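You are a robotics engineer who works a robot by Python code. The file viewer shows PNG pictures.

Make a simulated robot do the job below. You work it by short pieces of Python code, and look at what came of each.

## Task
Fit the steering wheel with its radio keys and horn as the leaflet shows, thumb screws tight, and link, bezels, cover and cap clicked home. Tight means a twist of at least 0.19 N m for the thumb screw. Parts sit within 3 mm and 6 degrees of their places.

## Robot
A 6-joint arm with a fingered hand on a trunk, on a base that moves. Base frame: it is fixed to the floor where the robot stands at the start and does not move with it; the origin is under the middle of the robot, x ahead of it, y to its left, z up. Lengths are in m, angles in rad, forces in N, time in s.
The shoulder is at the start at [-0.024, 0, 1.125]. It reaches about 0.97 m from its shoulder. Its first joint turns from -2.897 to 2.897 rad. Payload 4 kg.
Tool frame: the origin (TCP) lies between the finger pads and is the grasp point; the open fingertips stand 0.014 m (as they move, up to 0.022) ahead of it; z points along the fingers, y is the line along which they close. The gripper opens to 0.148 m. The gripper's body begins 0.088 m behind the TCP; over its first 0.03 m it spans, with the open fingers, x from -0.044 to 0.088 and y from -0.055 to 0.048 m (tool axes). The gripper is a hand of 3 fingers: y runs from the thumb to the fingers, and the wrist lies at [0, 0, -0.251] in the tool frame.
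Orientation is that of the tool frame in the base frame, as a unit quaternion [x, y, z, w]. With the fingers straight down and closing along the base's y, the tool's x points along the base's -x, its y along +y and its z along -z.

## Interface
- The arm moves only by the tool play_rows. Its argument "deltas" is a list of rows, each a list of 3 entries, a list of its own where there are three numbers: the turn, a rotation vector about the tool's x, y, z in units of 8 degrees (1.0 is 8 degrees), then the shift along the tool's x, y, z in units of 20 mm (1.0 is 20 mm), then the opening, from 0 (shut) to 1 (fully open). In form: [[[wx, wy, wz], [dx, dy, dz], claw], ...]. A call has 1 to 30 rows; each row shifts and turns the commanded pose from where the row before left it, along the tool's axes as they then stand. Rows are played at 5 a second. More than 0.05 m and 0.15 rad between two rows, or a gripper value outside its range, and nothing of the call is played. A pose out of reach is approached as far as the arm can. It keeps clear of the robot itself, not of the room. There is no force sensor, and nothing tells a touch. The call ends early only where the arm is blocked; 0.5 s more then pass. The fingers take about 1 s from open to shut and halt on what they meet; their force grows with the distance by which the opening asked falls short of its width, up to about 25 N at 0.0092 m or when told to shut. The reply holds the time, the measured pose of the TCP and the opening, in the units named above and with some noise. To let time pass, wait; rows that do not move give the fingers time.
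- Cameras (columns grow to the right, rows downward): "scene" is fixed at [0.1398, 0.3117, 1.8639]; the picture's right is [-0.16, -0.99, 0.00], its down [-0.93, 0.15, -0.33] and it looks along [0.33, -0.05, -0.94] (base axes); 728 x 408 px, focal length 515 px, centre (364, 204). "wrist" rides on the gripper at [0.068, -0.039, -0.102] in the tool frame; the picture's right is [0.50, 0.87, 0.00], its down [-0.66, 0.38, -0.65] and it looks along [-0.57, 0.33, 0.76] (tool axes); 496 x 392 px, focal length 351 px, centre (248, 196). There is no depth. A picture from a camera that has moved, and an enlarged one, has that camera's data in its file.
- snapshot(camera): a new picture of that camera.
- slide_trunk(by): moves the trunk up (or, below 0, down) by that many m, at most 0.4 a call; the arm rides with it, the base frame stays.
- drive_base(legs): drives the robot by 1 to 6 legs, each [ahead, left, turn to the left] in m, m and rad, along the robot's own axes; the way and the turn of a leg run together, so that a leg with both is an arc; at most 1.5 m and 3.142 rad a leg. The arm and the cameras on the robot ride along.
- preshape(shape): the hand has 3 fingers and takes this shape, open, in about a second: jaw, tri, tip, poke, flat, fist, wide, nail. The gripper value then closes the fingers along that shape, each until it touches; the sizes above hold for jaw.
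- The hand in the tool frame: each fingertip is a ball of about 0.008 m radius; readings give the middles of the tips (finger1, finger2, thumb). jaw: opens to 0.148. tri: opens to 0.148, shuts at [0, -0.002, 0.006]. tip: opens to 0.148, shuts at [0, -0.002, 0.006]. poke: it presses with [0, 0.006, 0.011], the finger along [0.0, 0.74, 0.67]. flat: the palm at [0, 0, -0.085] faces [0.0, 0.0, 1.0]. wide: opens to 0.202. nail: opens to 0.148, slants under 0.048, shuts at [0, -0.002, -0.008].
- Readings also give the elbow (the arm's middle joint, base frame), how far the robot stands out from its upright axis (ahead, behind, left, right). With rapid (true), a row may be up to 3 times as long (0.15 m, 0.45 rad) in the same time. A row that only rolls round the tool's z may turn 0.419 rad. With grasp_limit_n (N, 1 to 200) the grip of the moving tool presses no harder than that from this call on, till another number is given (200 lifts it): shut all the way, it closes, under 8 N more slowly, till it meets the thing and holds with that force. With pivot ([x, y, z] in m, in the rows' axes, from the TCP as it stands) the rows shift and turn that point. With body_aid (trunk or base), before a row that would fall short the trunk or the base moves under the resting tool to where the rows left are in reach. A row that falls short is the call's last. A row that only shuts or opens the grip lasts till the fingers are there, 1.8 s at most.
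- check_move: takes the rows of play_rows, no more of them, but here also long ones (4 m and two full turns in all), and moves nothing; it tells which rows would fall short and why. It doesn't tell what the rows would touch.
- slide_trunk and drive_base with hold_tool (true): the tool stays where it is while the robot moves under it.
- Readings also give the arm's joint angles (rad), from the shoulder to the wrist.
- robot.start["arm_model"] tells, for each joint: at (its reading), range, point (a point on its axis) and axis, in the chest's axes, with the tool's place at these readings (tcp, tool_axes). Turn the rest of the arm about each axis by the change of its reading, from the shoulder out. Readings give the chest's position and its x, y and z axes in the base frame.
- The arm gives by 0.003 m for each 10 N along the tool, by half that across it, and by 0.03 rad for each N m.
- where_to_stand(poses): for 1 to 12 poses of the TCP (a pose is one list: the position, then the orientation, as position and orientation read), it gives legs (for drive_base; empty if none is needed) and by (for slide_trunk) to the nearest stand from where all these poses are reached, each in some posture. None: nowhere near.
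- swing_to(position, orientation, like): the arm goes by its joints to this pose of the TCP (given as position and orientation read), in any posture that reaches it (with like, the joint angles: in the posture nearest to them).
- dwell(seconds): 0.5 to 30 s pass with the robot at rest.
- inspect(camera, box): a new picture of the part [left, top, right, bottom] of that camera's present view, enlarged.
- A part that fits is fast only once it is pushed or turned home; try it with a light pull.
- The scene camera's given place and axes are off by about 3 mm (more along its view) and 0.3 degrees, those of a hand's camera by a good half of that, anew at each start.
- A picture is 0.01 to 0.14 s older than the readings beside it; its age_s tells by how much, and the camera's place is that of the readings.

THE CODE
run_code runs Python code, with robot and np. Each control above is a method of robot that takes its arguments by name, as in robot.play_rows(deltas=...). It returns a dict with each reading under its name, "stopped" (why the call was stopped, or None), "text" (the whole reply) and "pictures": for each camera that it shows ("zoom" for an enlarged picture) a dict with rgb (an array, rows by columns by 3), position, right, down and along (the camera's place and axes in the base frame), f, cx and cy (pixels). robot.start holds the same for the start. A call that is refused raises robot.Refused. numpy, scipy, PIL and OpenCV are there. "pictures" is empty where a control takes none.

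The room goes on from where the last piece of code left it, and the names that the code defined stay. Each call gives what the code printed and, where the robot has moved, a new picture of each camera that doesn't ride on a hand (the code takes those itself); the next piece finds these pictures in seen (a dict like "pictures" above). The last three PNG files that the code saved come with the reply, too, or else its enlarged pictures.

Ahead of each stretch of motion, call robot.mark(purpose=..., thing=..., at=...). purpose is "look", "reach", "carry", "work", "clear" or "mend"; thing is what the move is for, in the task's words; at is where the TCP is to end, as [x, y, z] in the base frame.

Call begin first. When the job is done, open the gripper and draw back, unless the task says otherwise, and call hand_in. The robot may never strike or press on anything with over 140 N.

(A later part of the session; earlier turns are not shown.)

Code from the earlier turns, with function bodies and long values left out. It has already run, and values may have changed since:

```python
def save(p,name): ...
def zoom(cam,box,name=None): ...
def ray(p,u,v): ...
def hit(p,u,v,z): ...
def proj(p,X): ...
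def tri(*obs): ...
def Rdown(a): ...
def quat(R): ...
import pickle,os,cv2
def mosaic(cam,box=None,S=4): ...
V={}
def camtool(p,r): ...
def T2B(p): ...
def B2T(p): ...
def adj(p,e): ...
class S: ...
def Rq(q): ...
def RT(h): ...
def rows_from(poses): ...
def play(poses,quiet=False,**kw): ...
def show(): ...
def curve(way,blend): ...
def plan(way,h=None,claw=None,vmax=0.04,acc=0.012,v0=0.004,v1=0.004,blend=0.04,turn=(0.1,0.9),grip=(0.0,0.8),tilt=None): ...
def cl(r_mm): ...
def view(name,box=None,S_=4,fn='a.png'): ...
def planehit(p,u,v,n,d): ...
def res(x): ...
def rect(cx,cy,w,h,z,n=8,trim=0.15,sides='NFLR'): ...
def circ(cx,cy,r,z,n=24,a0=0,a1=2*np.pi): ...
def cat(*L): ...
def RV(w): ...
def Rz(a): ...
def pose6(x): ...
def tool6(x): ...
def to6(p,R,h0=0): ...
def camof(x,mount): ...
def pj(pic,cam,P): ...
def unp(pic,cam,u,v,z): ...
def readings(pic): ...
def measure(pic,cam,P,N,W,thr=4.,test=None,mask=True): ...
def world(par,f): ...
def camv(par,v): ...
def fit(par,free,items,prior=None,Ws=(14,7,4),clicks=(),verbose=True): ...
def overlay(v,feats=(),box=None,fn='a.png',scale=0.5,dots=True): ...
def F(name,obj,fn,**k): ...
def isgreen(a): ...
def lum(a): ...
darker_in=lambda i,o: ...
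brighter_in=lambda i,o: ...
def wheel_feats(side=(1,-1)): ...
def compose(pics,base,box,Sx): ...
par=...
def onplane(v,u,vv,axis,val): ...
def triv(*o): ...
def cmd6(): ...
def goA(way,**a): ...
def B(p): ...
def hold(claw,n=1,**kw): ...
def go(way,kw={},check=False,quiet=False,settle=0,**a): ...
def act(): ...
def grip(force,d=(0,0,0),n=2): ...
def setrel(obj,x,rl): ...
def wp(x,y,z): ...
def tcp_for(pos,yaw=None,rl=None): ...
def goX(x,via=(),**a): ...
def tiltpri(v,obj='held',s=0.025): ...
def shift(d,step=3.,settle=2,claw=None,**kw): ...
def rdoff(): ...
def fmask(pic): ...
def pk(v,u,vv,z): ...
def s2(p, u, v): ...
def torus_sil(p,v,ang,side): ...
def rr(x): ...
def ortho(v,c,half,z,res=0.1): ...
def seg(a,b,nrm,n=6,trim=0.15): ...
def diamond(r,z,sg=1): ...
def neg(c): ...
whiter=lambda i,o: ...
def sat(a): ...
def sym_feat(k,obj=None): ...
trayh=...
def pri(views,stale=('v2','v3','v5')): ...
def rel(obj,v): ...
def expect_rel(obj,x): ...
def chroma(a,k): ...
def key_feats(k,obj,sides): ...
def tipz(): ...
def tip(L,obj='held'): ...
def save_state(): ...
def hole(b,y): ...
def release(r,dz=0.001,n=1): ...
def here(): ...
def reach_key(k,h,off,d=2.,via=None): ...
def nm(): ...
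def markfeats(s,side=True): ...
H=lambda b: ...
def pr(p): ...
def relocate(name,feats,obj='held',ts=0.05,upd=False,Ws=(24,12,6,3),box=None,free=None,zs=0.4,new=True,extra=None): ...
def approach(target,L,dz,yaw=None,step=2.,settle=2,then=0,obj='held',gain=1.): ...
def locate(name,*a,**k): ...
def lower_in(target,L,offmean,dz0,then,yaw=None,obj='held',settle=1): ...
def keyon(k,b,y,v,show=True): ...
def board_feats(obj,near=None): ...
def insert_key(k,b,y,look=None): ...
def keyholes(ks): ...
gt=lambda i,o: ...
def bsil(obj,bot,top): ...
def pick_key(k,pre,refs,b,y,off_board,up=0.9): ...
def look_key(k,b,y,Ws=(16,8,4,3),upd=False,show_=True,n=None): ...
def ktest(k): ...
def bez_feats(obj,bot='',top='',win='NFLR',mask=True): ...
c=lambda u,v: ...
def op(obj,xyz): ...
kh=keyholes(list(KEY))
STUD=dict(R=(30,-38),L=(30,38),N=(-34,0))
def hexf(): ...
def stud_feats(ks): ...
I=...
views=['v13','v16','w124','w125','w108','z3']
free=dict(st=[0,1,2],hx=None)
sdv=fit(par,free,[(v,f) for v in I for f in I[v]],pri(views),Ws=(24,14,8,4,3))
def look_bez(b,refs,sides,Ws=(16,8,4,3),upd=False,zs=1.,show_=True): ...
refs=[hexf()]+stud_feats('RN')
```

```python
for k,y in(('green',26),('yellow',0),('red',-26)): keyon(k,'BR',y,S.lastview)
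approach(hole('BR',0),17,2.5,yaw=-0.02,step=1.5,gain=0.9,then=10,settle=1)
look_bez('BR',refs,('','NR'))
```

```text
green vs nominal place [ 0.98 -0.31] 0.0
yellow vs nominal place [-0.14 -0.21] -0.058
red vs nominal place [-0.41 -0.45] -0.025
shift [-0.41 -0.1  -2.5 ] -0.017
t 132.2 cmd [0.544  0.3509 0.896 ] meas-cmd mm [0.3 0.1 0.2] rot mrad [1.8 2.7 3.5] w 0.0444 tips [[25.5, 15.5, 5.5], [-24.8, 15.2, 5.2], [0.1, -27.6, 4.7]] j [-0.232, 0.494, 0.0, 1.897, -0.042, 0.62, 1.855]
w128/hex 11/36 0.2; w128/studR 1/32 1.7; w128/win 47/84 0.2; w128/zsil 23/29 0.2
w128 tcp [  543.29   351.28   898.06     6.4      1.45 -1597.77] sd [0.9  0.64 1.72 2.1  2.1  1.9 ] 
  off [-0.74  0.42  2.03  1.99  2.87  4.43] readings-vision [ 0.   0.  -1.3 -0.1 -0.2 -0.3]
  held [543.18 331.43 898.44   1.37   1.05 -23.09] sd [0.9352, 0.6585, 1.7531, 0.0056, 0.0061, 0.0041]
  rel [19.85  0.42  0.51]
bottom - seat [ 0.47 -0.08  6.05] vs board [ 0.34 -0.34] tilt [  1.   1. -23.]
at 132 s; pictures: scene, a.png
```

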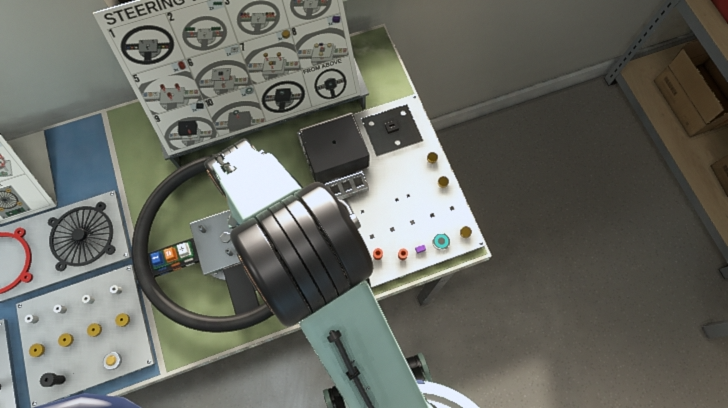

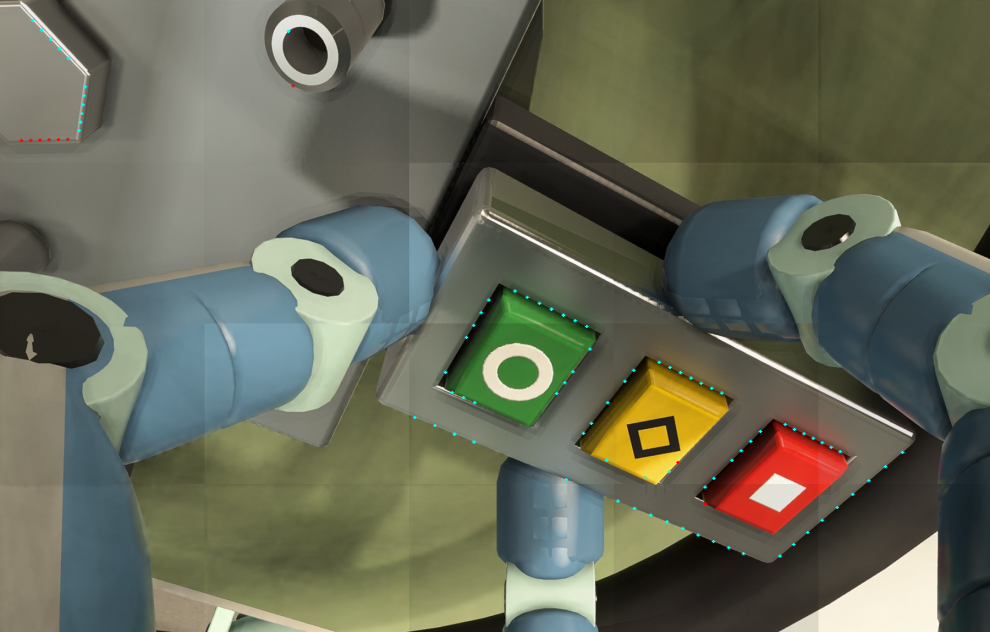

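```python
def coarse(name,feats,key=None,rng=(3,3,2.5),step=(0.25,0.25,0.5),cap=12.):
    """grid search of a translation of the hand (or of the object key) for the best edge score"""
    pic=V[name]
    if 'gx' not in pic:
        im=cv2.GaussianBlur(pic['rgb'].astype(np.float32),(0,0),1.6);pic['gx']=cv2.Sobel(im,cv2.CV_32F,1,0)/8;pic['gy']=cv2.Sobel(im,cv2.CV_32F,0,1)/8
    cam=camv(par,name);PP=[];NN=[]
    for f in feats:
        P,N=world(par,f);Tn=np.tile([0,0,1.],(len(P),1)) if f.get('vert') else np.cross([0,0,1.],N);q=pj(pic,cam,P);t=pj(pic,cam,P+0.1*Tn)-q;t/=np.linalg.norm(t,axis=1)[:,None]
        ok=(q[:,0]>20)&(q[:,0]<pic['rgb'].shape[1]-20)&(q[:,1]>20)&(q[:,1]<pic['rgb'].shape[0]-20)
        fm=fmask(pic);ok[ok]&=(fm[(q[ok,1]/4).astype(int),(q[ok,0]/4).astype(int)]==0)|(f['name'][:4] in('stud','hex','blue'))
        PP.append(P[ok]);NN.append(np.c_[t[:,1],-t[:,0]][ok])
    P=np.vstack(PP);n=np.vstack(NN)
    if len(P)<5: return
    D=np.stack(np.meshgrid(*[np.arange(-r,r+1e-6,s) for r,s in zip(rng,step)],indexing='ij'),-1).reshape(-1,3);sg=1 if key else -1
    q=pj(pic,cam,(P[None]+sg*D[:,None]).reshape(-1,3));xi=np.clip(q[:,0].astype(int),0,pic['rgb'].shape[1]-1);yi=np.clip(q[:,1].astype(int),0,pic['rgb'].shape[0]-1)
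    nn=np.tile(n,(len(D),1));g=np.linalg.norm(pic['gx'][yi,xi]*nn[:,:1]+pic['gy'][yi,xi]*nn[:,1:],axis=1)
    sc=np.sqrt(np.minimum(g,cap)).reshape(len(D),-1).mean(1)*(1-0.03*((D/np.maximum(rng,1e-6))**2).sum(1));d=D[sc.argmax()];par[key or name][:3]+=d
    return d
def trim_views(keep=8):
    for v in list(V)[:-keep]:
        for k in('gx','gy','fl'): V[v].pop(k,None)
def relocate(name,feats,obj='held',ts=0.05,upd=False,Ws=(8,5,3),free=None,zs=0.4,new=True,extra=None,crs=True,orng=(1.5,1.5,1)):
    if new: view(name,fn=None);V[name]['c6']=cmd6();V[name]['rd']=readings(V[name]);V[name]['tipz']=tipz();trim_views()
    a,b=V[name]['rd'];par[name]=(a+b)/2
    fixed=[f for f in feats if f['obj']!=obj];mov=[f for f in feats if f['obj']==obj]
    if crs and fixed: coarse(name,fixed)
    if obj:
        setrel(obj,par[name],S.rel)
        if crs and mov: coarse(name,mov,obj,rng=orng)
    def pr(p):
        out=[(p[name]-a)/[1.5,1.5,1.5,.003,.003,.003],(p[name]-b)/[1.5,1.5,1.5,.003,.003,.003]]+(extra(p) if extra else [])
        if obj:
            r=rel(obj,name);out.append(r[1][:2,2]/ts)
            if S.zrel is not None: out.append([(r[0][2]-(S.zrel[0]+0.7*(S.zrel[1]-V[name].get('tipz',tipz()))))/zs])
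        return out
    fr={name:None};fr.update(free or {})
    if obj: fr.setdefault(obj,None)
    sd=fit(par,fr,[(name,f) for f in feats],pr,Ws=Ws);S.lastview=name
    o=par[name]-V[name]['c6'];k=np.array([1,1,1,1e3,1e3,1e3])
    print(name,'tcp',(par[name]*k).round(2),'sd',np.round(sd[name][:3],2),'off',(o*k).round(1),'rd-vis',((a+b)/2-par[name])[:3].round(1))
    for n in fr:
        if n!=name: print(' ',n,(par[n]*(k if len(par[n])==6 else 1)).round(2),'sd',np.round(sd[n],3))
    if upd: S.off=o
    if obj: S.rel=rel(obj,name);print('  rel',S.rel[0].round(2))
relocate('w128',refs+bez_feats('held','','NR'),new=False,upd=True,zs=1);print((tip(17.1)-wp(0,-107,0)).round(2))
robot.mark(purpose='work',thing='press right bezel till it clicks',at=B(wp(0,-107+19.7,16.6)))
gap=tip(17.1)[2]-par['wheel'][2]
shift([[0,0,-gap-6]],step=2,settle=2,grasp_limit_n=200)
look_bez('BR',refs,('','NR'),zs=3,Ws=(8,5,3))
```

```text
w128/hex 15/36 0.4; w128/studR 27/32 0.3; w128/win 49/84 0.2; w128/zsil 22/29 0.2
w128 tcp [  542.65   351.57   897.32     6.73     2.   -1596.52] sd [0.18 0.09 0.43] off [-1.4  0.7  1.3  2.3  3.4  5.7] rd-vis [ 0.7 -0.3 -0.6]
  held [542.59 331.73 897.75   2.6    0.92 -22.15] sd [0.285 0.173 0.556 0.005 0.006 0.004]
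  rel [19.83  0.46  0.56]
[-0.11  0.25  5.37]
t 133.9 cmd [0.544  0.3509 0.8847] meas-cmd mm [-0.   2.3  6.2] rot mrad [ 1.3 -1.2  5.5] w 0.0447 tips [[23.9, 15.4, 5.2], [-24.8, 15.2, 5.2], [0.5, -27.6, 3.7]] j [-0.234, 0.51, 0.0, 1.895, -0.049, 0.606, 1.864]
w129/hex 15/36 0.5; w129/studR 20/32 0.4; w129/win 46/84 0.1; w129/zsil 20/29 0.2
w129 tcp [  543.02   352.09   890.77     4.02    -2.23 -1595.3 ] sd [0.2  0.1  0.42] off [-1.   1.2  6.1 -0.4 -0.8  6.9] rd-vis [0.5 0.8 0.3]
  held [542.96 331.38 892.78   1.84  -5.21 -23.8 ] sd [0.3   0.184 0.551 0.006 0.006 0.004]
  rel [20.7   0.45  2.09]
bottom - seat [ 0.36 -0.12  0.4 ] vs board [ 0.23 -0.38] tilt [  2.  -5. -24.]
at 134 s; pictures: scene, a.png
```

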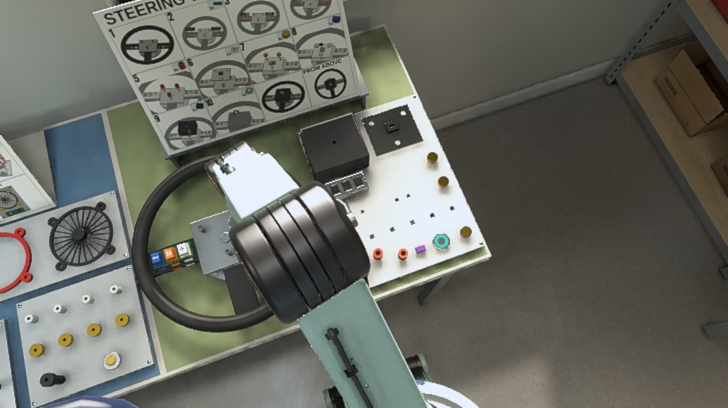

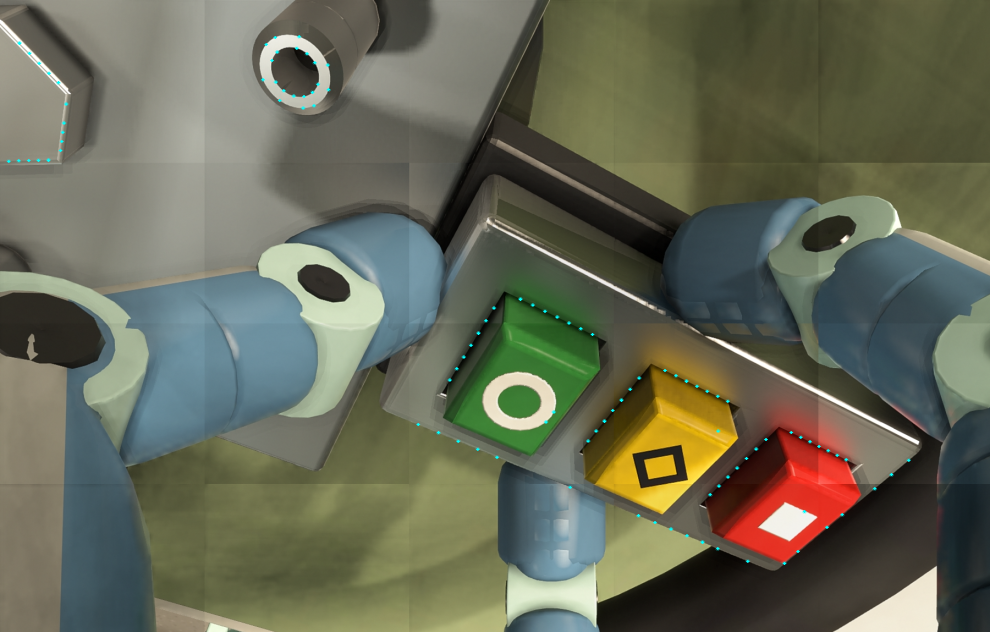

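```python
robot.mark(purpose='work',thing='light pull on right bezel',at=B(wp(0,-107+19.7,18)))
shift([[0,0,9.3]],step=3.2,settle=2)
look_bez('BR',refs,('','NR'),zs=3,Ws=(8,5,3))
```

```text
t 135.0 cmd [0.544  0.3509 0.894 ] meas-cmd mm [ 1.2  2.  -1.7] rot mrad [-0.2  3.   5.5] w 0.0443 tips [[25.2, 15.5, 4.8], [-24.8, 15.2, 5.2], [0.5, -27.6, 3.7]] j [-0.232, 0.504, 0.0, 1.899, -0.047, 0.609, 1.861]
w130/hex 15/36 0.5; w130/studR 24/32 0.3; w130/win 41/84 0.1; w130/zsil 18/29 0.2
w130 tcp [  542.97   352.1    891.86     4.53     1.37 -1595.14] sd [0.2  0.09 0.42] off [-1.1  1.2 -2.1  0.1  2.8  7.1] rd-vis [1.7 0.7 0. ]
  held [542.95 331.34 892.76   3.9   -4.51 -23.71] sd [0.323 0.207 0.585 0.007 0.007 0.005]
  rel [20.75  0.48  1.  ]
bottom - seat [ 0.34 -0.12  0.38] vs board [ 0.2  -0.38] tilt [  4.  -5. -24.]
at 135 s; pictures: scene, a.png
```

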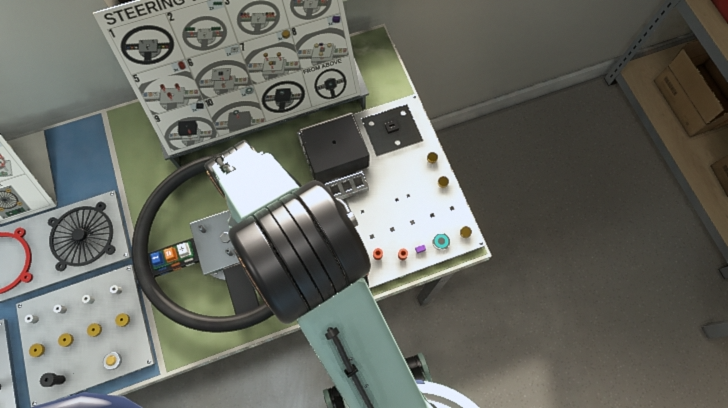

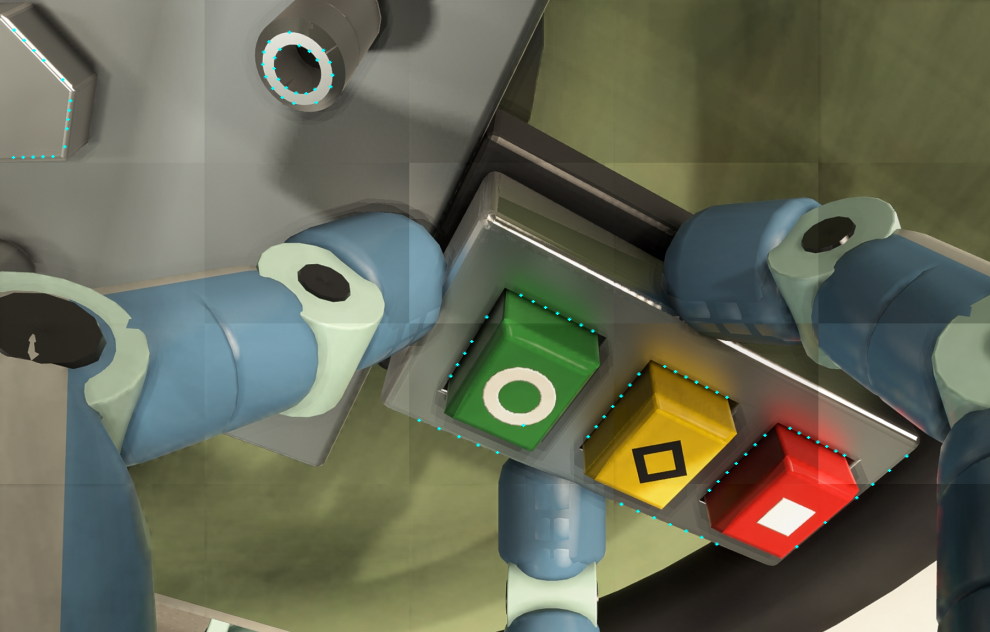

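```python
robot.mark(purpose='clear',thing='right bezel',at=B([543,352,935]))
play([(S.p-[0,0,0.002],S.R.copy(),cl(36))],quiet=True)
S.off=np.array([-0.8,0.8,0.3,0,0,0.002])
t=op('zL',[-16,0,9.5]);robot.mark(purpose='reach',thing='left bezel: fingertips into its windows',at=B(t))
a=here()
goA([[a[0],a[1],935],[t[0],t[1],935],t],h=0,claw=cl(30),vmax=0.04,v1=0.002,settle=1,blend=0.03,turn=(0.15,0.8),grip=(0.2,0.7))
S.zrel=None;S.rel=None
relocate('z4',[trayh,kh]+bez_feats('zL','NL','FR'),obj=None,upd=True,free=dict(zL=[0,1,5]))
overlay('z4',scale=0.6)
```

```text
t 139.6 cmd [0.5594 0.1736 0.8602] meas-cmd mm [0.6 2.4 3.2] rot mrad [0.3 2.8 4.6] w 0.0448 tips [[26.2, 15.3, 5.5], [-25.6, 15.6, 5.7], [0.2, -29.6, 6.1]] j [0.136, 0.579, 0.0, 1.864, 0.033, 0.571, -0.173]
z4/trayholes 44/80 0.1; z4/win 48/84 0.2; z4/zsil 20/58 0.3
z4 tcp [559.67 174.61 861.75  -0.32   2.84   4.93] sd [0.1  0.16 0.24] off [ 0.3  1.   1.6 -0.3  2.8  4.9] rd-vis [0.4 0.9 1.2]
  zL [574.27 174.46 851.     0.     0.     0.22] sd [0.135 0.16  0.002]
at 140 s; pictures: scene, a.png
```

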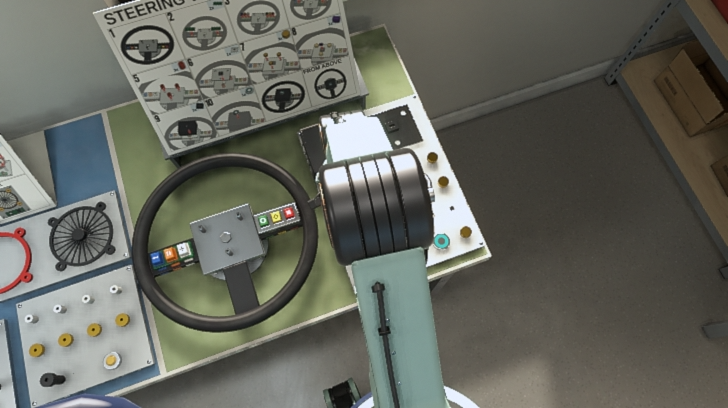

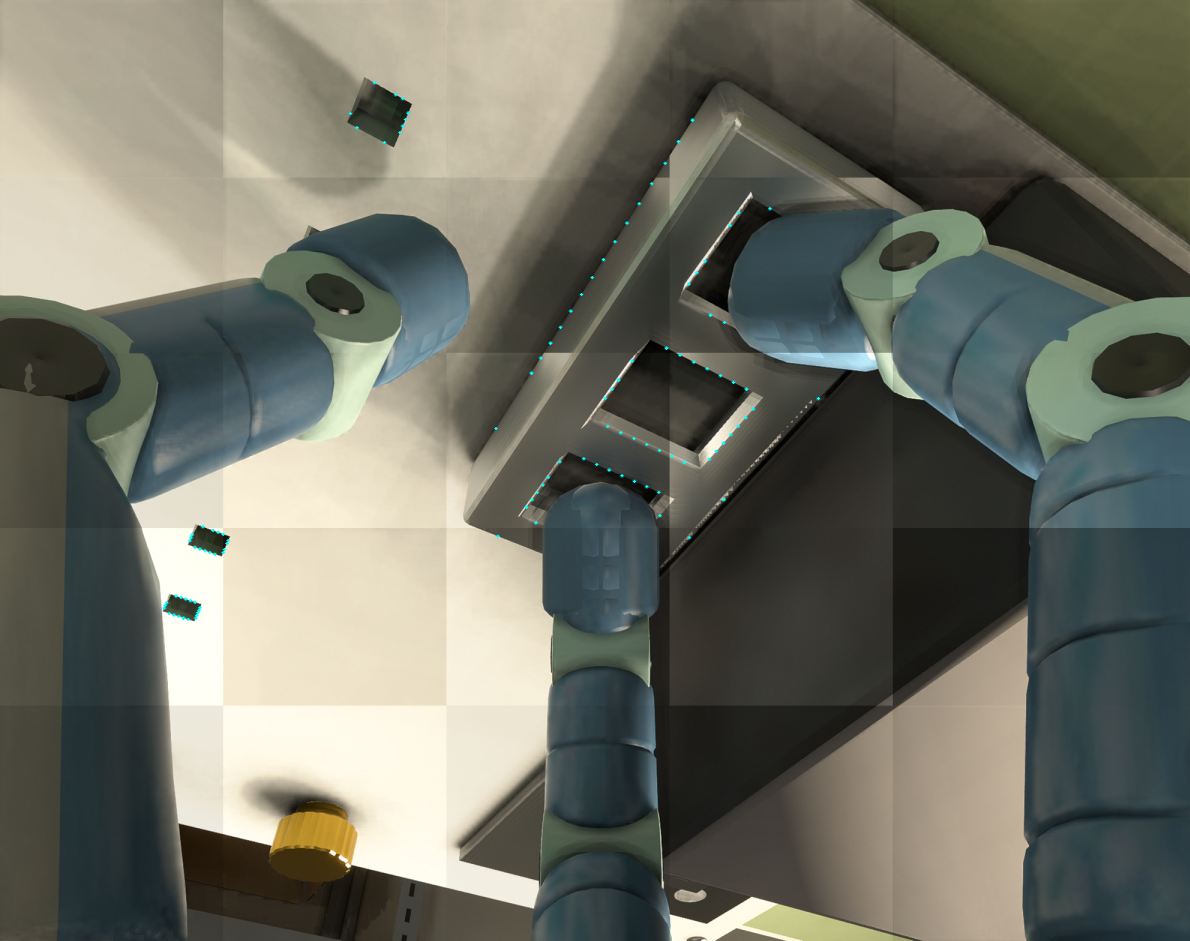

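```python
robot.mark(purpose='work',thing='slide left bezel clear of the cover',at=B([511,174.5,860]))
a=here()
goA([[a[0]-4,a[1],859.8],[511.5,a[1],859.8]],vmax=0.012,acc=0.005,v0=0.002,v1=0.003,settle=1,blend=0.003)
par['zL'][0]=530.5
view('z5',fn=None);V['z5']['c6']=cmd6();V['z5']['rd']=readings(V['z5']);par['z5']=np.mean(V['z5']['rd'],0)
print(coarse('z5',bez_feats('zL','NL','FR'),'zL',rng=(5,3,0)))
relocate('z5',[trayh,kh]+bez_feats('zL','NL','FR'),obj=None,upd=True,free=dict(zL=[0,1,5]),new=False,crs=False,Ws=(14,8,5,3))
overlay('z5',scale=0.5)
```

```text
t 141.1 cmd [0.5112 0.1736 0.8582] meas-cmd mm [-0.8  1.6  0.2] rot mrad [0.3 2.8 4.6] w 0.0448 tips [[26.2, 15.3, 5.5], [-25.6, 15.6, 5.7], [0.2, -29.6, 6.1]] j [0.154, 0.511, 0.0, 2.037, 0.045, 0.464, -0.202]
[-1.5  0.   0. ]
z5/trayholes 34/80 0.1; z5/keyholes 15/120 0.2; z5/win 24/84 0.2; z5/zsil 36/58 0.1
z5 tcp [512.11 173.79 858.54  -0.95   1.42   2.94] sd [0.12 0.16 0.2 ] off [ 0.9  0.2  0.3 -0.9  1.4  2.9] rd-vis [-1.2  0.2 -0.1]
  zL [530.27 174.01 851.     0.     0.     2.83] sd [0.149 0.16  0.003]
at 141 s; pictures: scene, a.png
```

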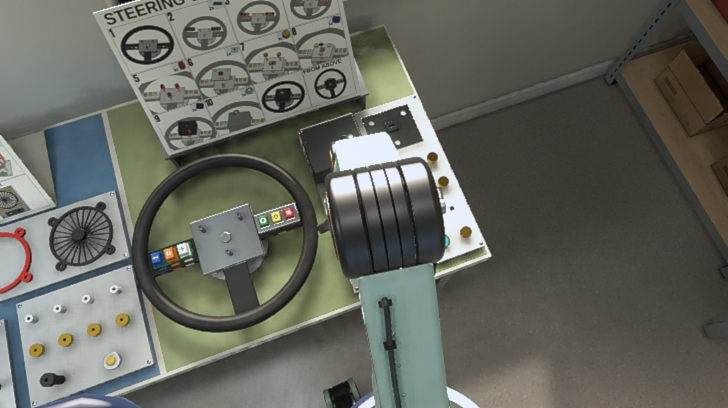

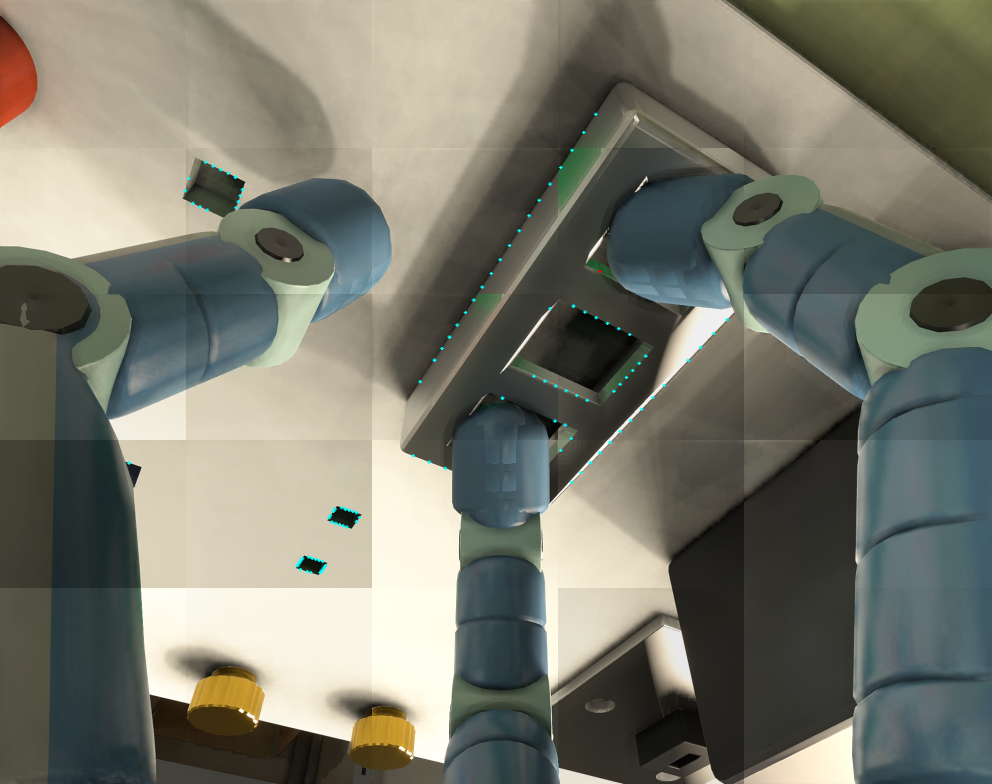

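```python
t=op('zL',[0,-19,0.5]);robot.mark(purpose='reach',thing='left bezel',at=B(t))
S.off=np.array([0.2,0.5,0.3,0,0,0.003]);a=here()
goA([[a[0]+2.5,a[1],876],[t[0],t[1],876],t],h=-np.pi/6,claw=cl(37.5),vmax=0.014,v1=0.002,settle=1,blend=0.01,turn=(0.2,0.66),grip=(0.2,0.55))
relocate('z6',[trayh,kh]+bez_feats('zL','L','NFR'),obj=None,upd=True,free=dict(zL=[0,1,5]))
overlay('z6',scale=0.5)
```

```text
t 143.1 cmd [0.5301 0.1545 0.8512] meas-cmd mm [-0.8  0.9  0.2] rot mrad [2.8 3.5 3. ] w 0.0588 tips [[31.6, 18.4, 6.8], [-33.3, 19.2, 5.7], [1.1, -38.7, 5.3]] j [0.188, 0.564, 0.0, 1.955, 0.058, 0.497, 0.278]
z6/trayholes 31/80 0.2; z6/keyholes 56/120 0.4; z6/win 49/84 0.5; z6/zsil 20/58 0.5
z6 tcp [ 529.93  154.25  851.56    2.06    2.17 -518.9 ] sd [0.11 0.16 0.16] off [-0.2 -0.3  0.4  2.1  2.2  4.7] rd-vis [-0.   0.7 -0.1]
  zL [529.46 174.   851.     0.     0.    -4.52] sd [0.13  0.148 0.002]
at 143 s; pictures: scene, a.png
```

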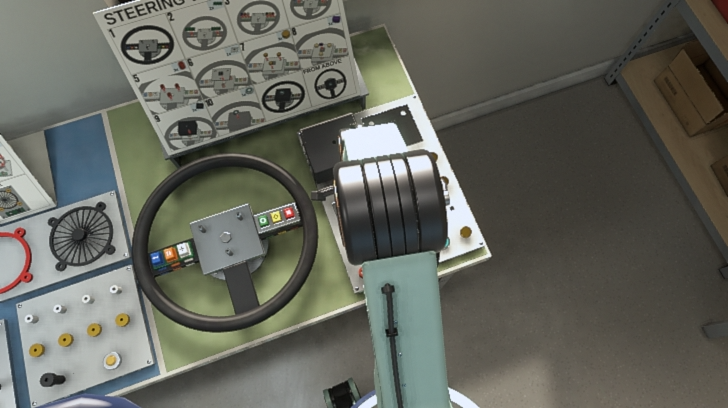

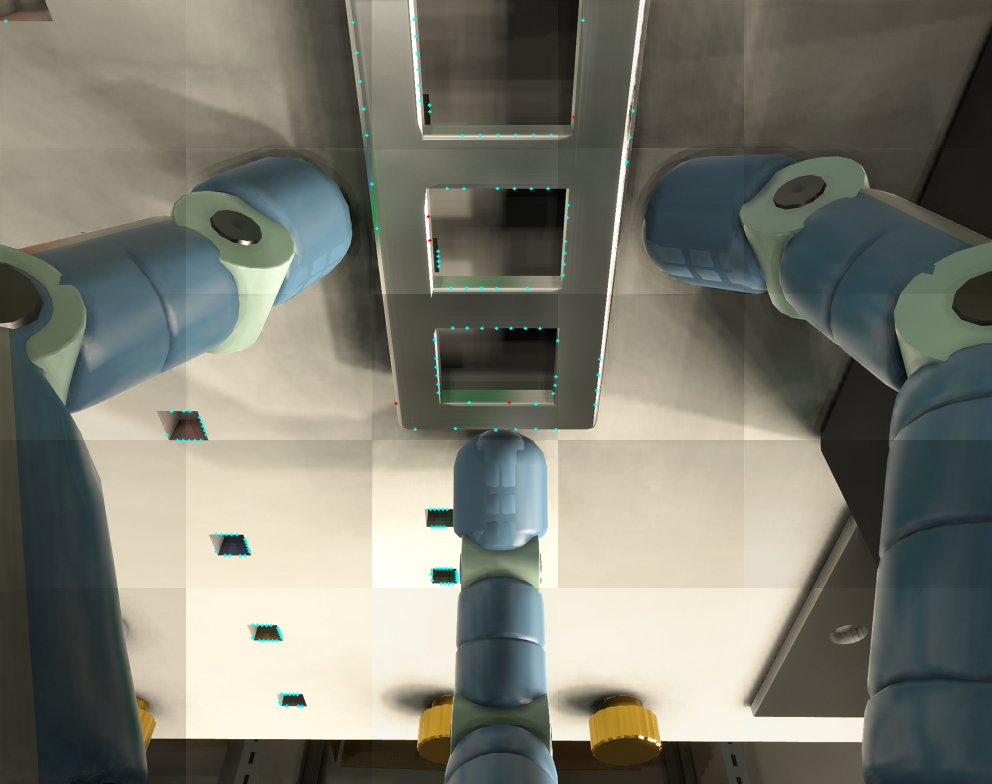

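```python
grip(15)
S.rel=expect_rel('zL',par['z6']);S.zrel=(par['zL'][2]-par['z6'][2]+0.6,tipz())
relocate('z7',[trayh,kh]+bez_feats('held','','NFR'),zs=0.8,orng=(2,2,1))
overlay('z7',box=[500,0,1500,950],scale=0.8,fn='b.png')
robot.mark(purpose='carry',thing='left bezel over its keys',at=B(wp(0,107-19,16.5)))
S.off=np.array([-0.7,0.3,0.6,0,0,0.003])
x=tcp_for(wp(0,107,17.1+19));a=here()
goX(x,via=[[a[0],a[1],948],[x[0],x[1],948]],vmax=0.04,v1=0.003,settle=2,blend=0.025,turn=(0.25,0.8))
refs=[hexf()]+stud_feats('RNL')+markfeats(1,False)
look_bez('BL',refs,('','NFR'),upd=True,Ws=(8,5,3))
```

```text
t 144.5 cmd [0.5301 0.1545 0.8512] meas-cmd mm [-0.8  1.   0.2] rot mrad [2.8 3.5 4.6] w 0.0431 tips [[24.7, 14.6, 6.7], [-24.8, 15.0, 5.0], [-0.8, -28.1, 5.5]] j [0.188, 0.564, 0.0, 1.957, 0.056, 0.496, 0.278]
z7/trayholes 28/80 0.2; z7/keyholes 65/120 0.2; z7/win 58/84 0.3; z7/zsil 14/49 0.9
z7 tcp [ 529.99  154.41  851.02    1.75    3.11 -519.21] sd [0.14 0.13 0.2 ] off [-0.1 -0.1 -0.2  1.7  3.1  4.4] rd-vis [-0.2  0.6  0.5]
  held [530.09 174.22 850.94  -9.39   3.84   4.78] sd [0.159 0.186 0.327 0.005 0.01  0.002]
  rel [-9.74 17.25 -0.11]
t 148.0 cmd [0.5434 0.5254 0.9107] meas-cmd mm [-0.3  1.4  3. ] rot mrad [-3.2 -2.2  6.3] w 0.0431 tips [[24.9, 15.5, 4.6], [-24.5, 14.0, 5.7], [-0.8, -28.1, 5.5]] j [-0.553, 0.607, 0.0, 1.637, -0.093, 0.78, 1.131]
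w131/hex 2/36 0.8; w131/studR 24/32 0.3; w131/studN 24/32 0.3; w131/studL 24/32 0.3; w131/win 43/84 0.4; w131/zsil 18/49 0.5
w131 tcp [ 543.04  526.58  913.      7.3    -3.2  -520.67] sd [0.16 0.31 0.32] off [-0.4  1.2  2.3 -3.8 -2.4  7.4] rd-vis [0.2 0.1 0.6]
  held [543.42 547.07 913.06 -20.89   0.96   4.11] sd [0.196 0.342 0.416 0.006 0.014 0.002]
  rel [-9.86 17.96 -0.09]
bottom - seat [ 0.47  1.19 20.68] vs board [0.75 1.31] tilt [-21.   1.   4.]
at 148 s; pictures: scene, b.png, a.png
```

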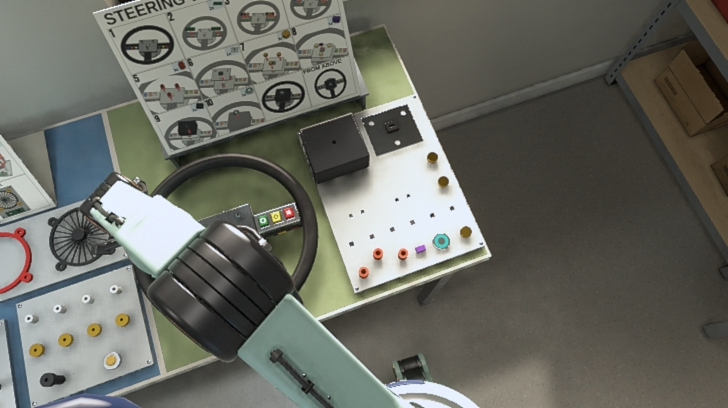

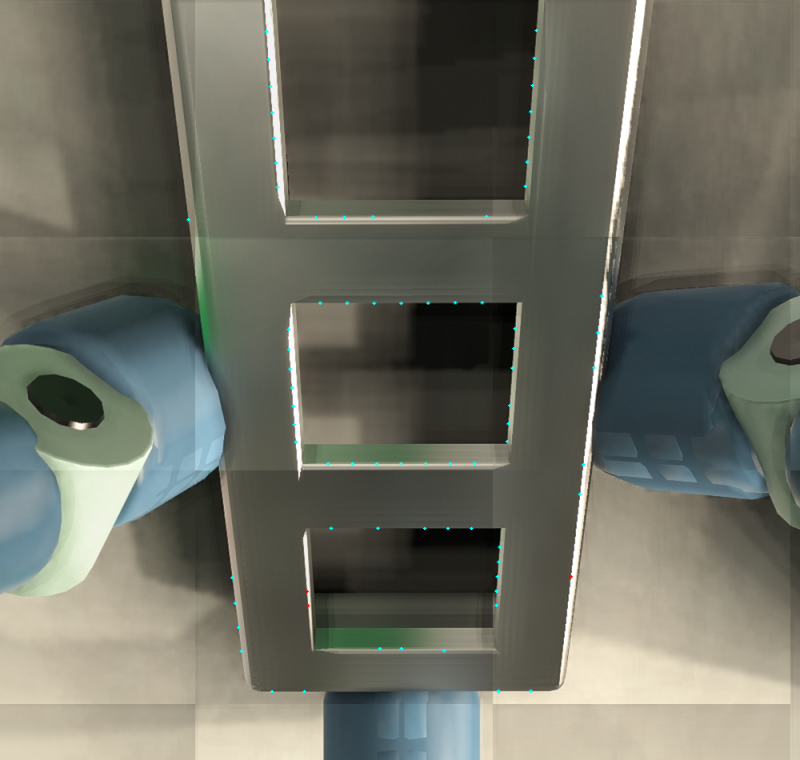

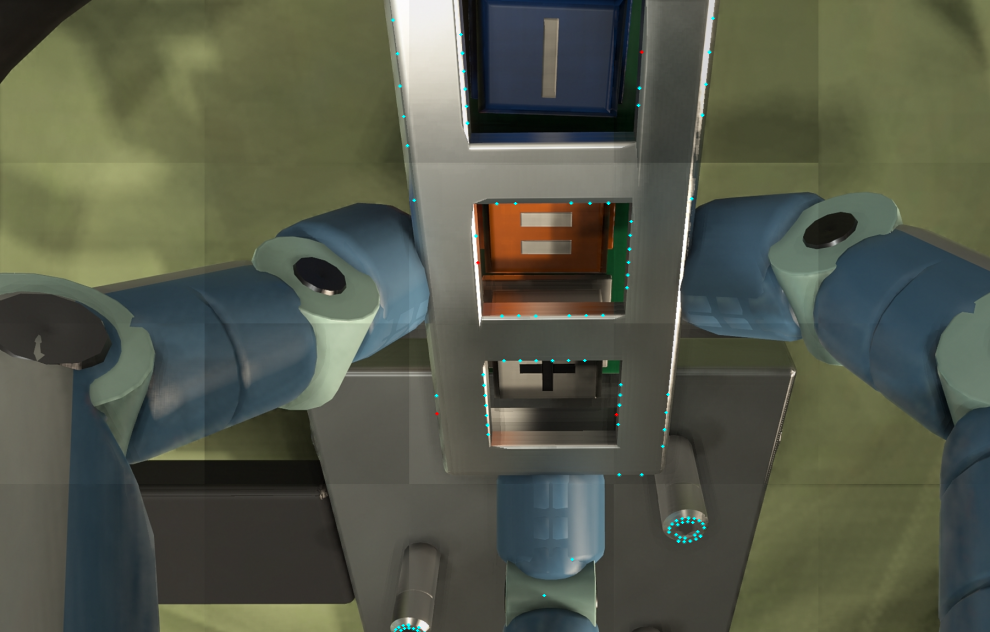

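```python
ks=[keyon(k,'BL',y,S.lastview) for k,y in(('blue',26),('orange',0))]
approach(wp(-0.2,106.9,0),17,4.5,step=2,gain=0.8,then=10,settle=1)
look_bez('BL',refs,('','NFR'),Ws=(8,5,3))
```

```text
blue vs nominal place [ 0.15 -0.09] -0.041
orange vs nominal place [-0.33  0.34] 0.013
shift [-0.54 -1.03 -4.5 ] 0
t 150.4 cmd [0.5429 0.5244 0.8962] meas-cmd mm [0.2 0.8 1.8] rot mrad [-3.2 -2.2  6.3] w 0.0437 tips [[24.9, 15.5, 4.6], [-24.5, 14.0, 5.7], [-0.8, -28.1, 5.5]] j [-0.55, 0.63, 0.0, 1.649, -0.094, 0.745, 1.131]
w132/hex 2/36 0.9; w132/studR 24/32 0.2; w132/studN 19/32 0.2; w132/studL 21/32 0.2; w132/win 49/84 0.2; w132/zsil 14/49 0.5
w132 tcp [ 541.72  524.55  897.34    7.03   -2.56 -521.02] sd [0.15 0.31 0.28] off [-1.2  0.2  1.2 -4.1 -1.8  7.1] rd-vis [0.7 0.5 0.6]
  held [541.79 544.82 897.16 -20.34  -7.48   3.41] sd [0.188 0.346 0.415 0.005 0.01  0.002]
  rel [-10.02  17.61  -0.32]
bottom - seat [-1.01 -1.06  4.78] vs board [-0.73 -0.93] tilt [-20.  -7.   3.]
at 150 s; pictures: scene, a.png
```

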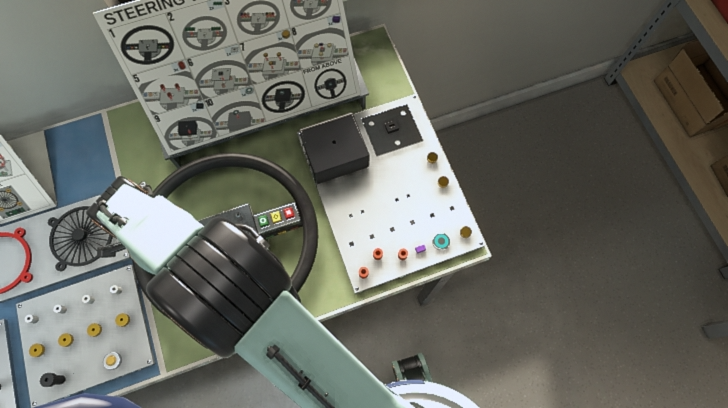

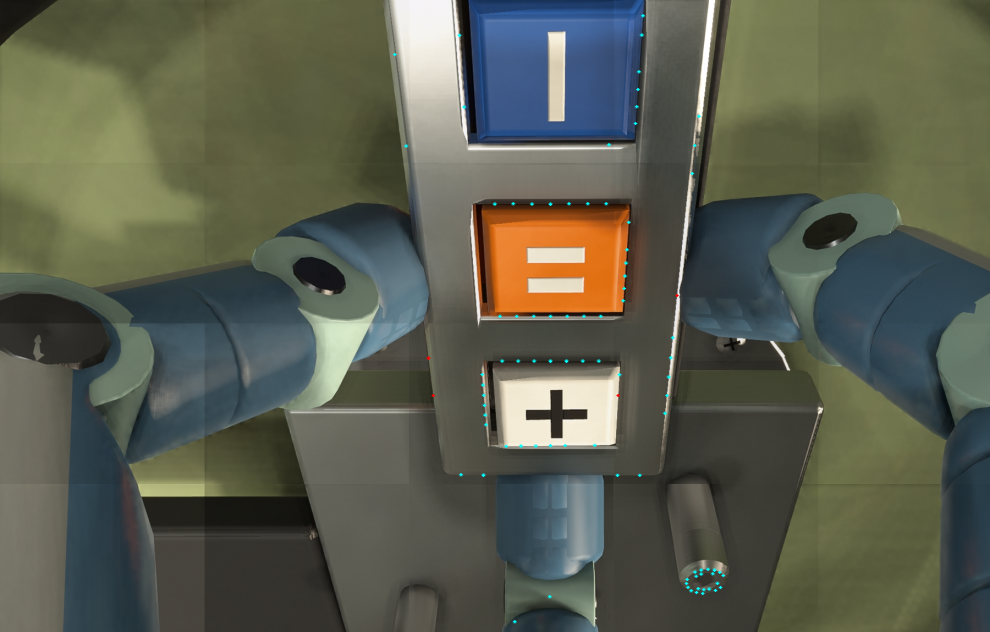

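```python
robot.mark(purpose='work',thing='press left bezel till it clicks',at=B(wp(0,107-20,16.6)))
S.off=par[S.lastview]-V[S.lastview]['c6']
gap=tip(17.1)[2]-par['wheel'][2]
shift([[0.4,0.5,-2],[0,0,-gap-4.5]],step=2,settle=2,grasp_limit_n=200)
look_bez('BL',refs,('','NFR'),zs=3,Ws=(8,5,3),show_=False);z1=par['held'][2];zt=par[S.lastview][2]
robot.mark(purpose='work',thing='light pull on left bezel',at=B(wp(0,107-20,18)))
shift([[0,0,zt-1000*S.p[2]+3.2]],step=3.2,settle=2)
look_bez('BL',refs,('','NFR'),zs=3,Ws=(8,5,3));print('rise',par['held'][2]-z1)
```

```text
t 152.3 cmd [0.5433 0.5249 0.8849] meas-cmd mm [-1.1  0.9  7.1] rot mrad [11.  -4.5  6.3] w 0.0445 tips [[24.8, 14.9, 4.5], [-24.5, 14.0, 5.7], [0.4, -27.1, 5.5]] j [-0.546, 0.637, 0.0, 1.656, -0.08, 0.719, 1.121]
w133/hex 1/36 0.0; w133/studR 17/32 0.5; w133/studN 21/32 0.2; w133/studL 21/32 0.4; w133/win 40/84 0.2; w133/zsil 23/49 0.3
w133 tcp [ 542.06  525.14  892.08   20.04   -5.36 -521.28] sd [0.17 0.34 0.29] off [-1.2  0.2  7.2  8.9 -4.6  6.8] rd-vis [-0.6 -0.5 -0. ]
  held [542.38 545.2  894.04   3.62 -26.99   5.56] sd [0.203 0.363 0.377 0.007 0.016 0.002]
  rel [-9.72 17.59  1.56]
bottom - seat [-0.09 -0.27  1.66] vs board [ 0.19 -0.14] tilt [  4. -27.   6.]
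t 153.8 cmd [0.5433 0.5249 0.8953] meas-cmd mm [-1.2  0.3  0.8] rot mrad [ 1.3 -2.4  1.9] w 0.0439 tips [[25.0, 15.4, 5.0], [-24.5, 14.0, 5.7], [0.4, -27.1, 5.5]] j [-0.55, 0.63, 0.0, 1.653, -0.089, 0.738, 1.134]
w134/hex 7/36 1.2; w134/studR 20/32 0.2; w134/studN 26/32 0.2; w134/studL 23/32 0.2; w134/win 35/84 0.5; w134/zsil 26/49 0.5
w134 tcp [ 541.43  524.99  895.95   11.98   -3.81 -527.17] sd [0.15 0.3  0.27] off [-1.9  0.1  0.7  0.8 -3.   0.9] rd-vis [ 0.7 -0.2  0. ]
  held [542.07 544.79 897.61   4.87  42.84   0.95] sd [0.188 0.336 0.382 0.006 0.02  0.002]
  rel [-9.41 17.46  1.42]
bottom - seat [-1.6  -0.65  5.24] vs board [-1.31 -0.52] tilt [ 5. 43.  1.]
rise 3.569477086518191
at 154 s; pictures: scene, a.png
```

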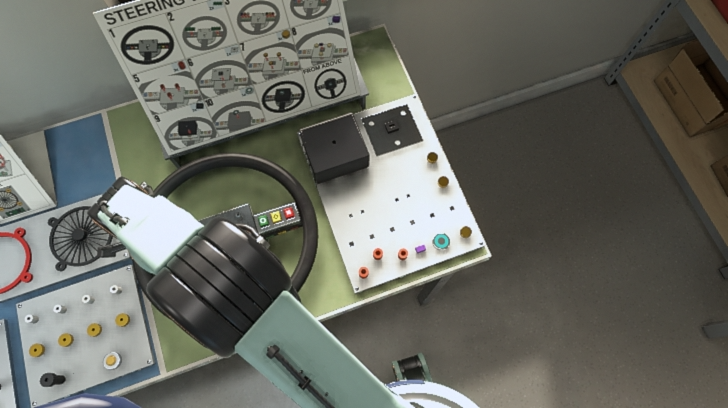

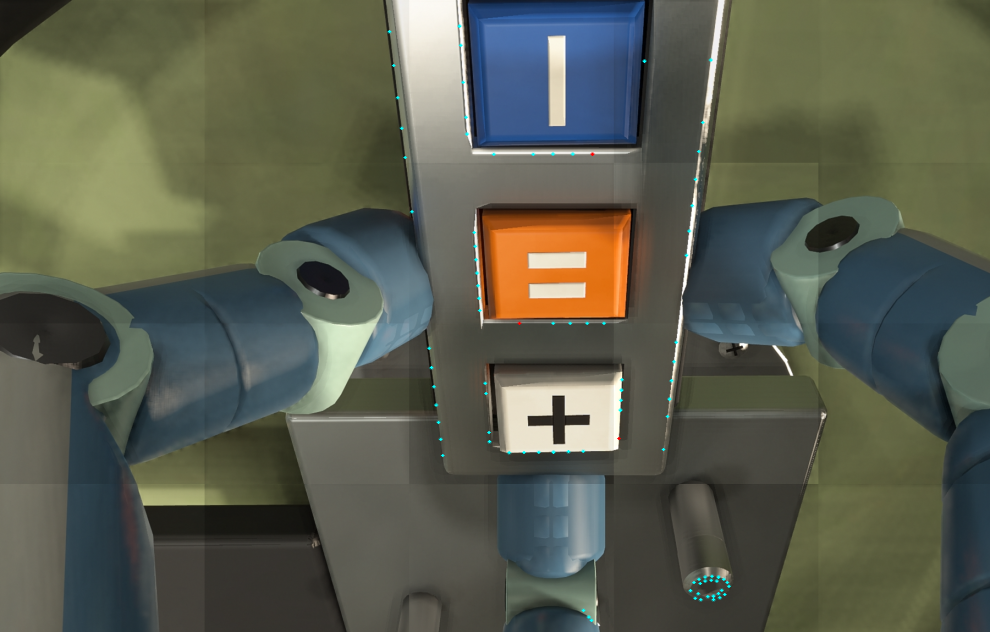

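```python
robot.mark(purpose='work',thing='press left bezel again till it clicks',at=B(wp(0,107-20,15.5)))
shift([[0.4,0.2,-3],[0,0,-12.5]],step=2.5,settle=2)
look_bez('BL',refs,('','NFR'),zs=3,Ws=(8,5,3));z1=par['held'][2];zt=par[S.lastview][2]
```

```text
t 155.7 cmd [0.5437 0.5251 0.8798] meas-cmd mm [-1.8 -0.  10.5] rot mrad [16.3 -6.5  4.7] w 0.0451 tips [[24.4, 16.0, 3.7], [-24.5, 14.0, 5.7], [-0.4, -26.3, 4.3]] j [-0.545, 0.641, 0.0, 1.653, -0.077, 0.717, 1.119]
w135/studR 24/32 0.3; w135/studN 14/32 0.3; w135/studL 21/32 0.2; w135/win 25/84 0.4; w135/zsil 13/49 0.2
w135 tcp [ 541.89  525.35  891.14   25.15   -7.24 -524.26] sd [0.15 0.34 0.28] off [-1.8  0.3 11.4 14.  -6.4  3.8] rd-vis [0.6 0.2 0.1]
  held [542.65 544.53 893.42  33.93  36.69   0.66] sd [0.188 0.375 0.419 0.006 0.017 0.002]
  rel [-8.95 17.04  1.79]
bottom - seat [-0.91 -0.42  1.06] vs board [-0.63 -0.29] tilt [34. 37.  1.]
at 156 s; pictures: scene, a.png
```

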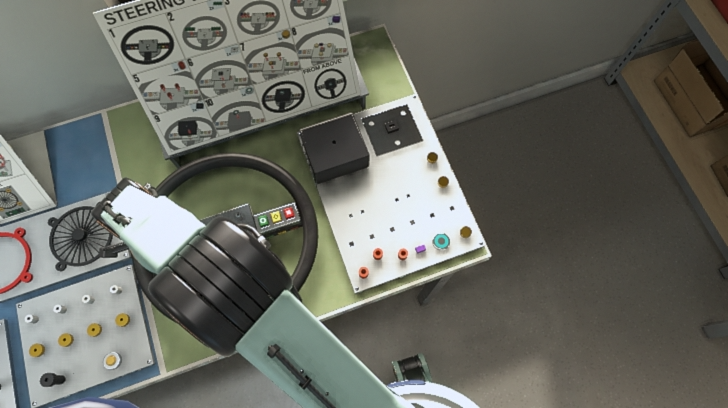

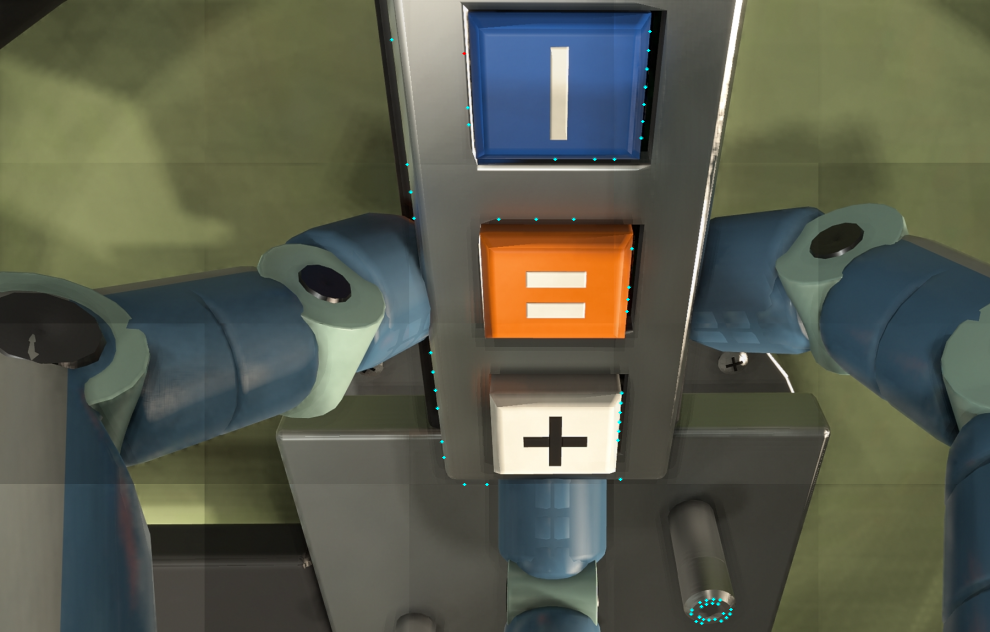

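```python
overlay('w135',box=[650,0,1400,900],scale=1.2,dots=False)
overlay('w133',box=[650,0,1400,900],scale=1.2,dots=False,fn='b.png')
```

```text
at 156 s; pictures: a.png, b.png
```

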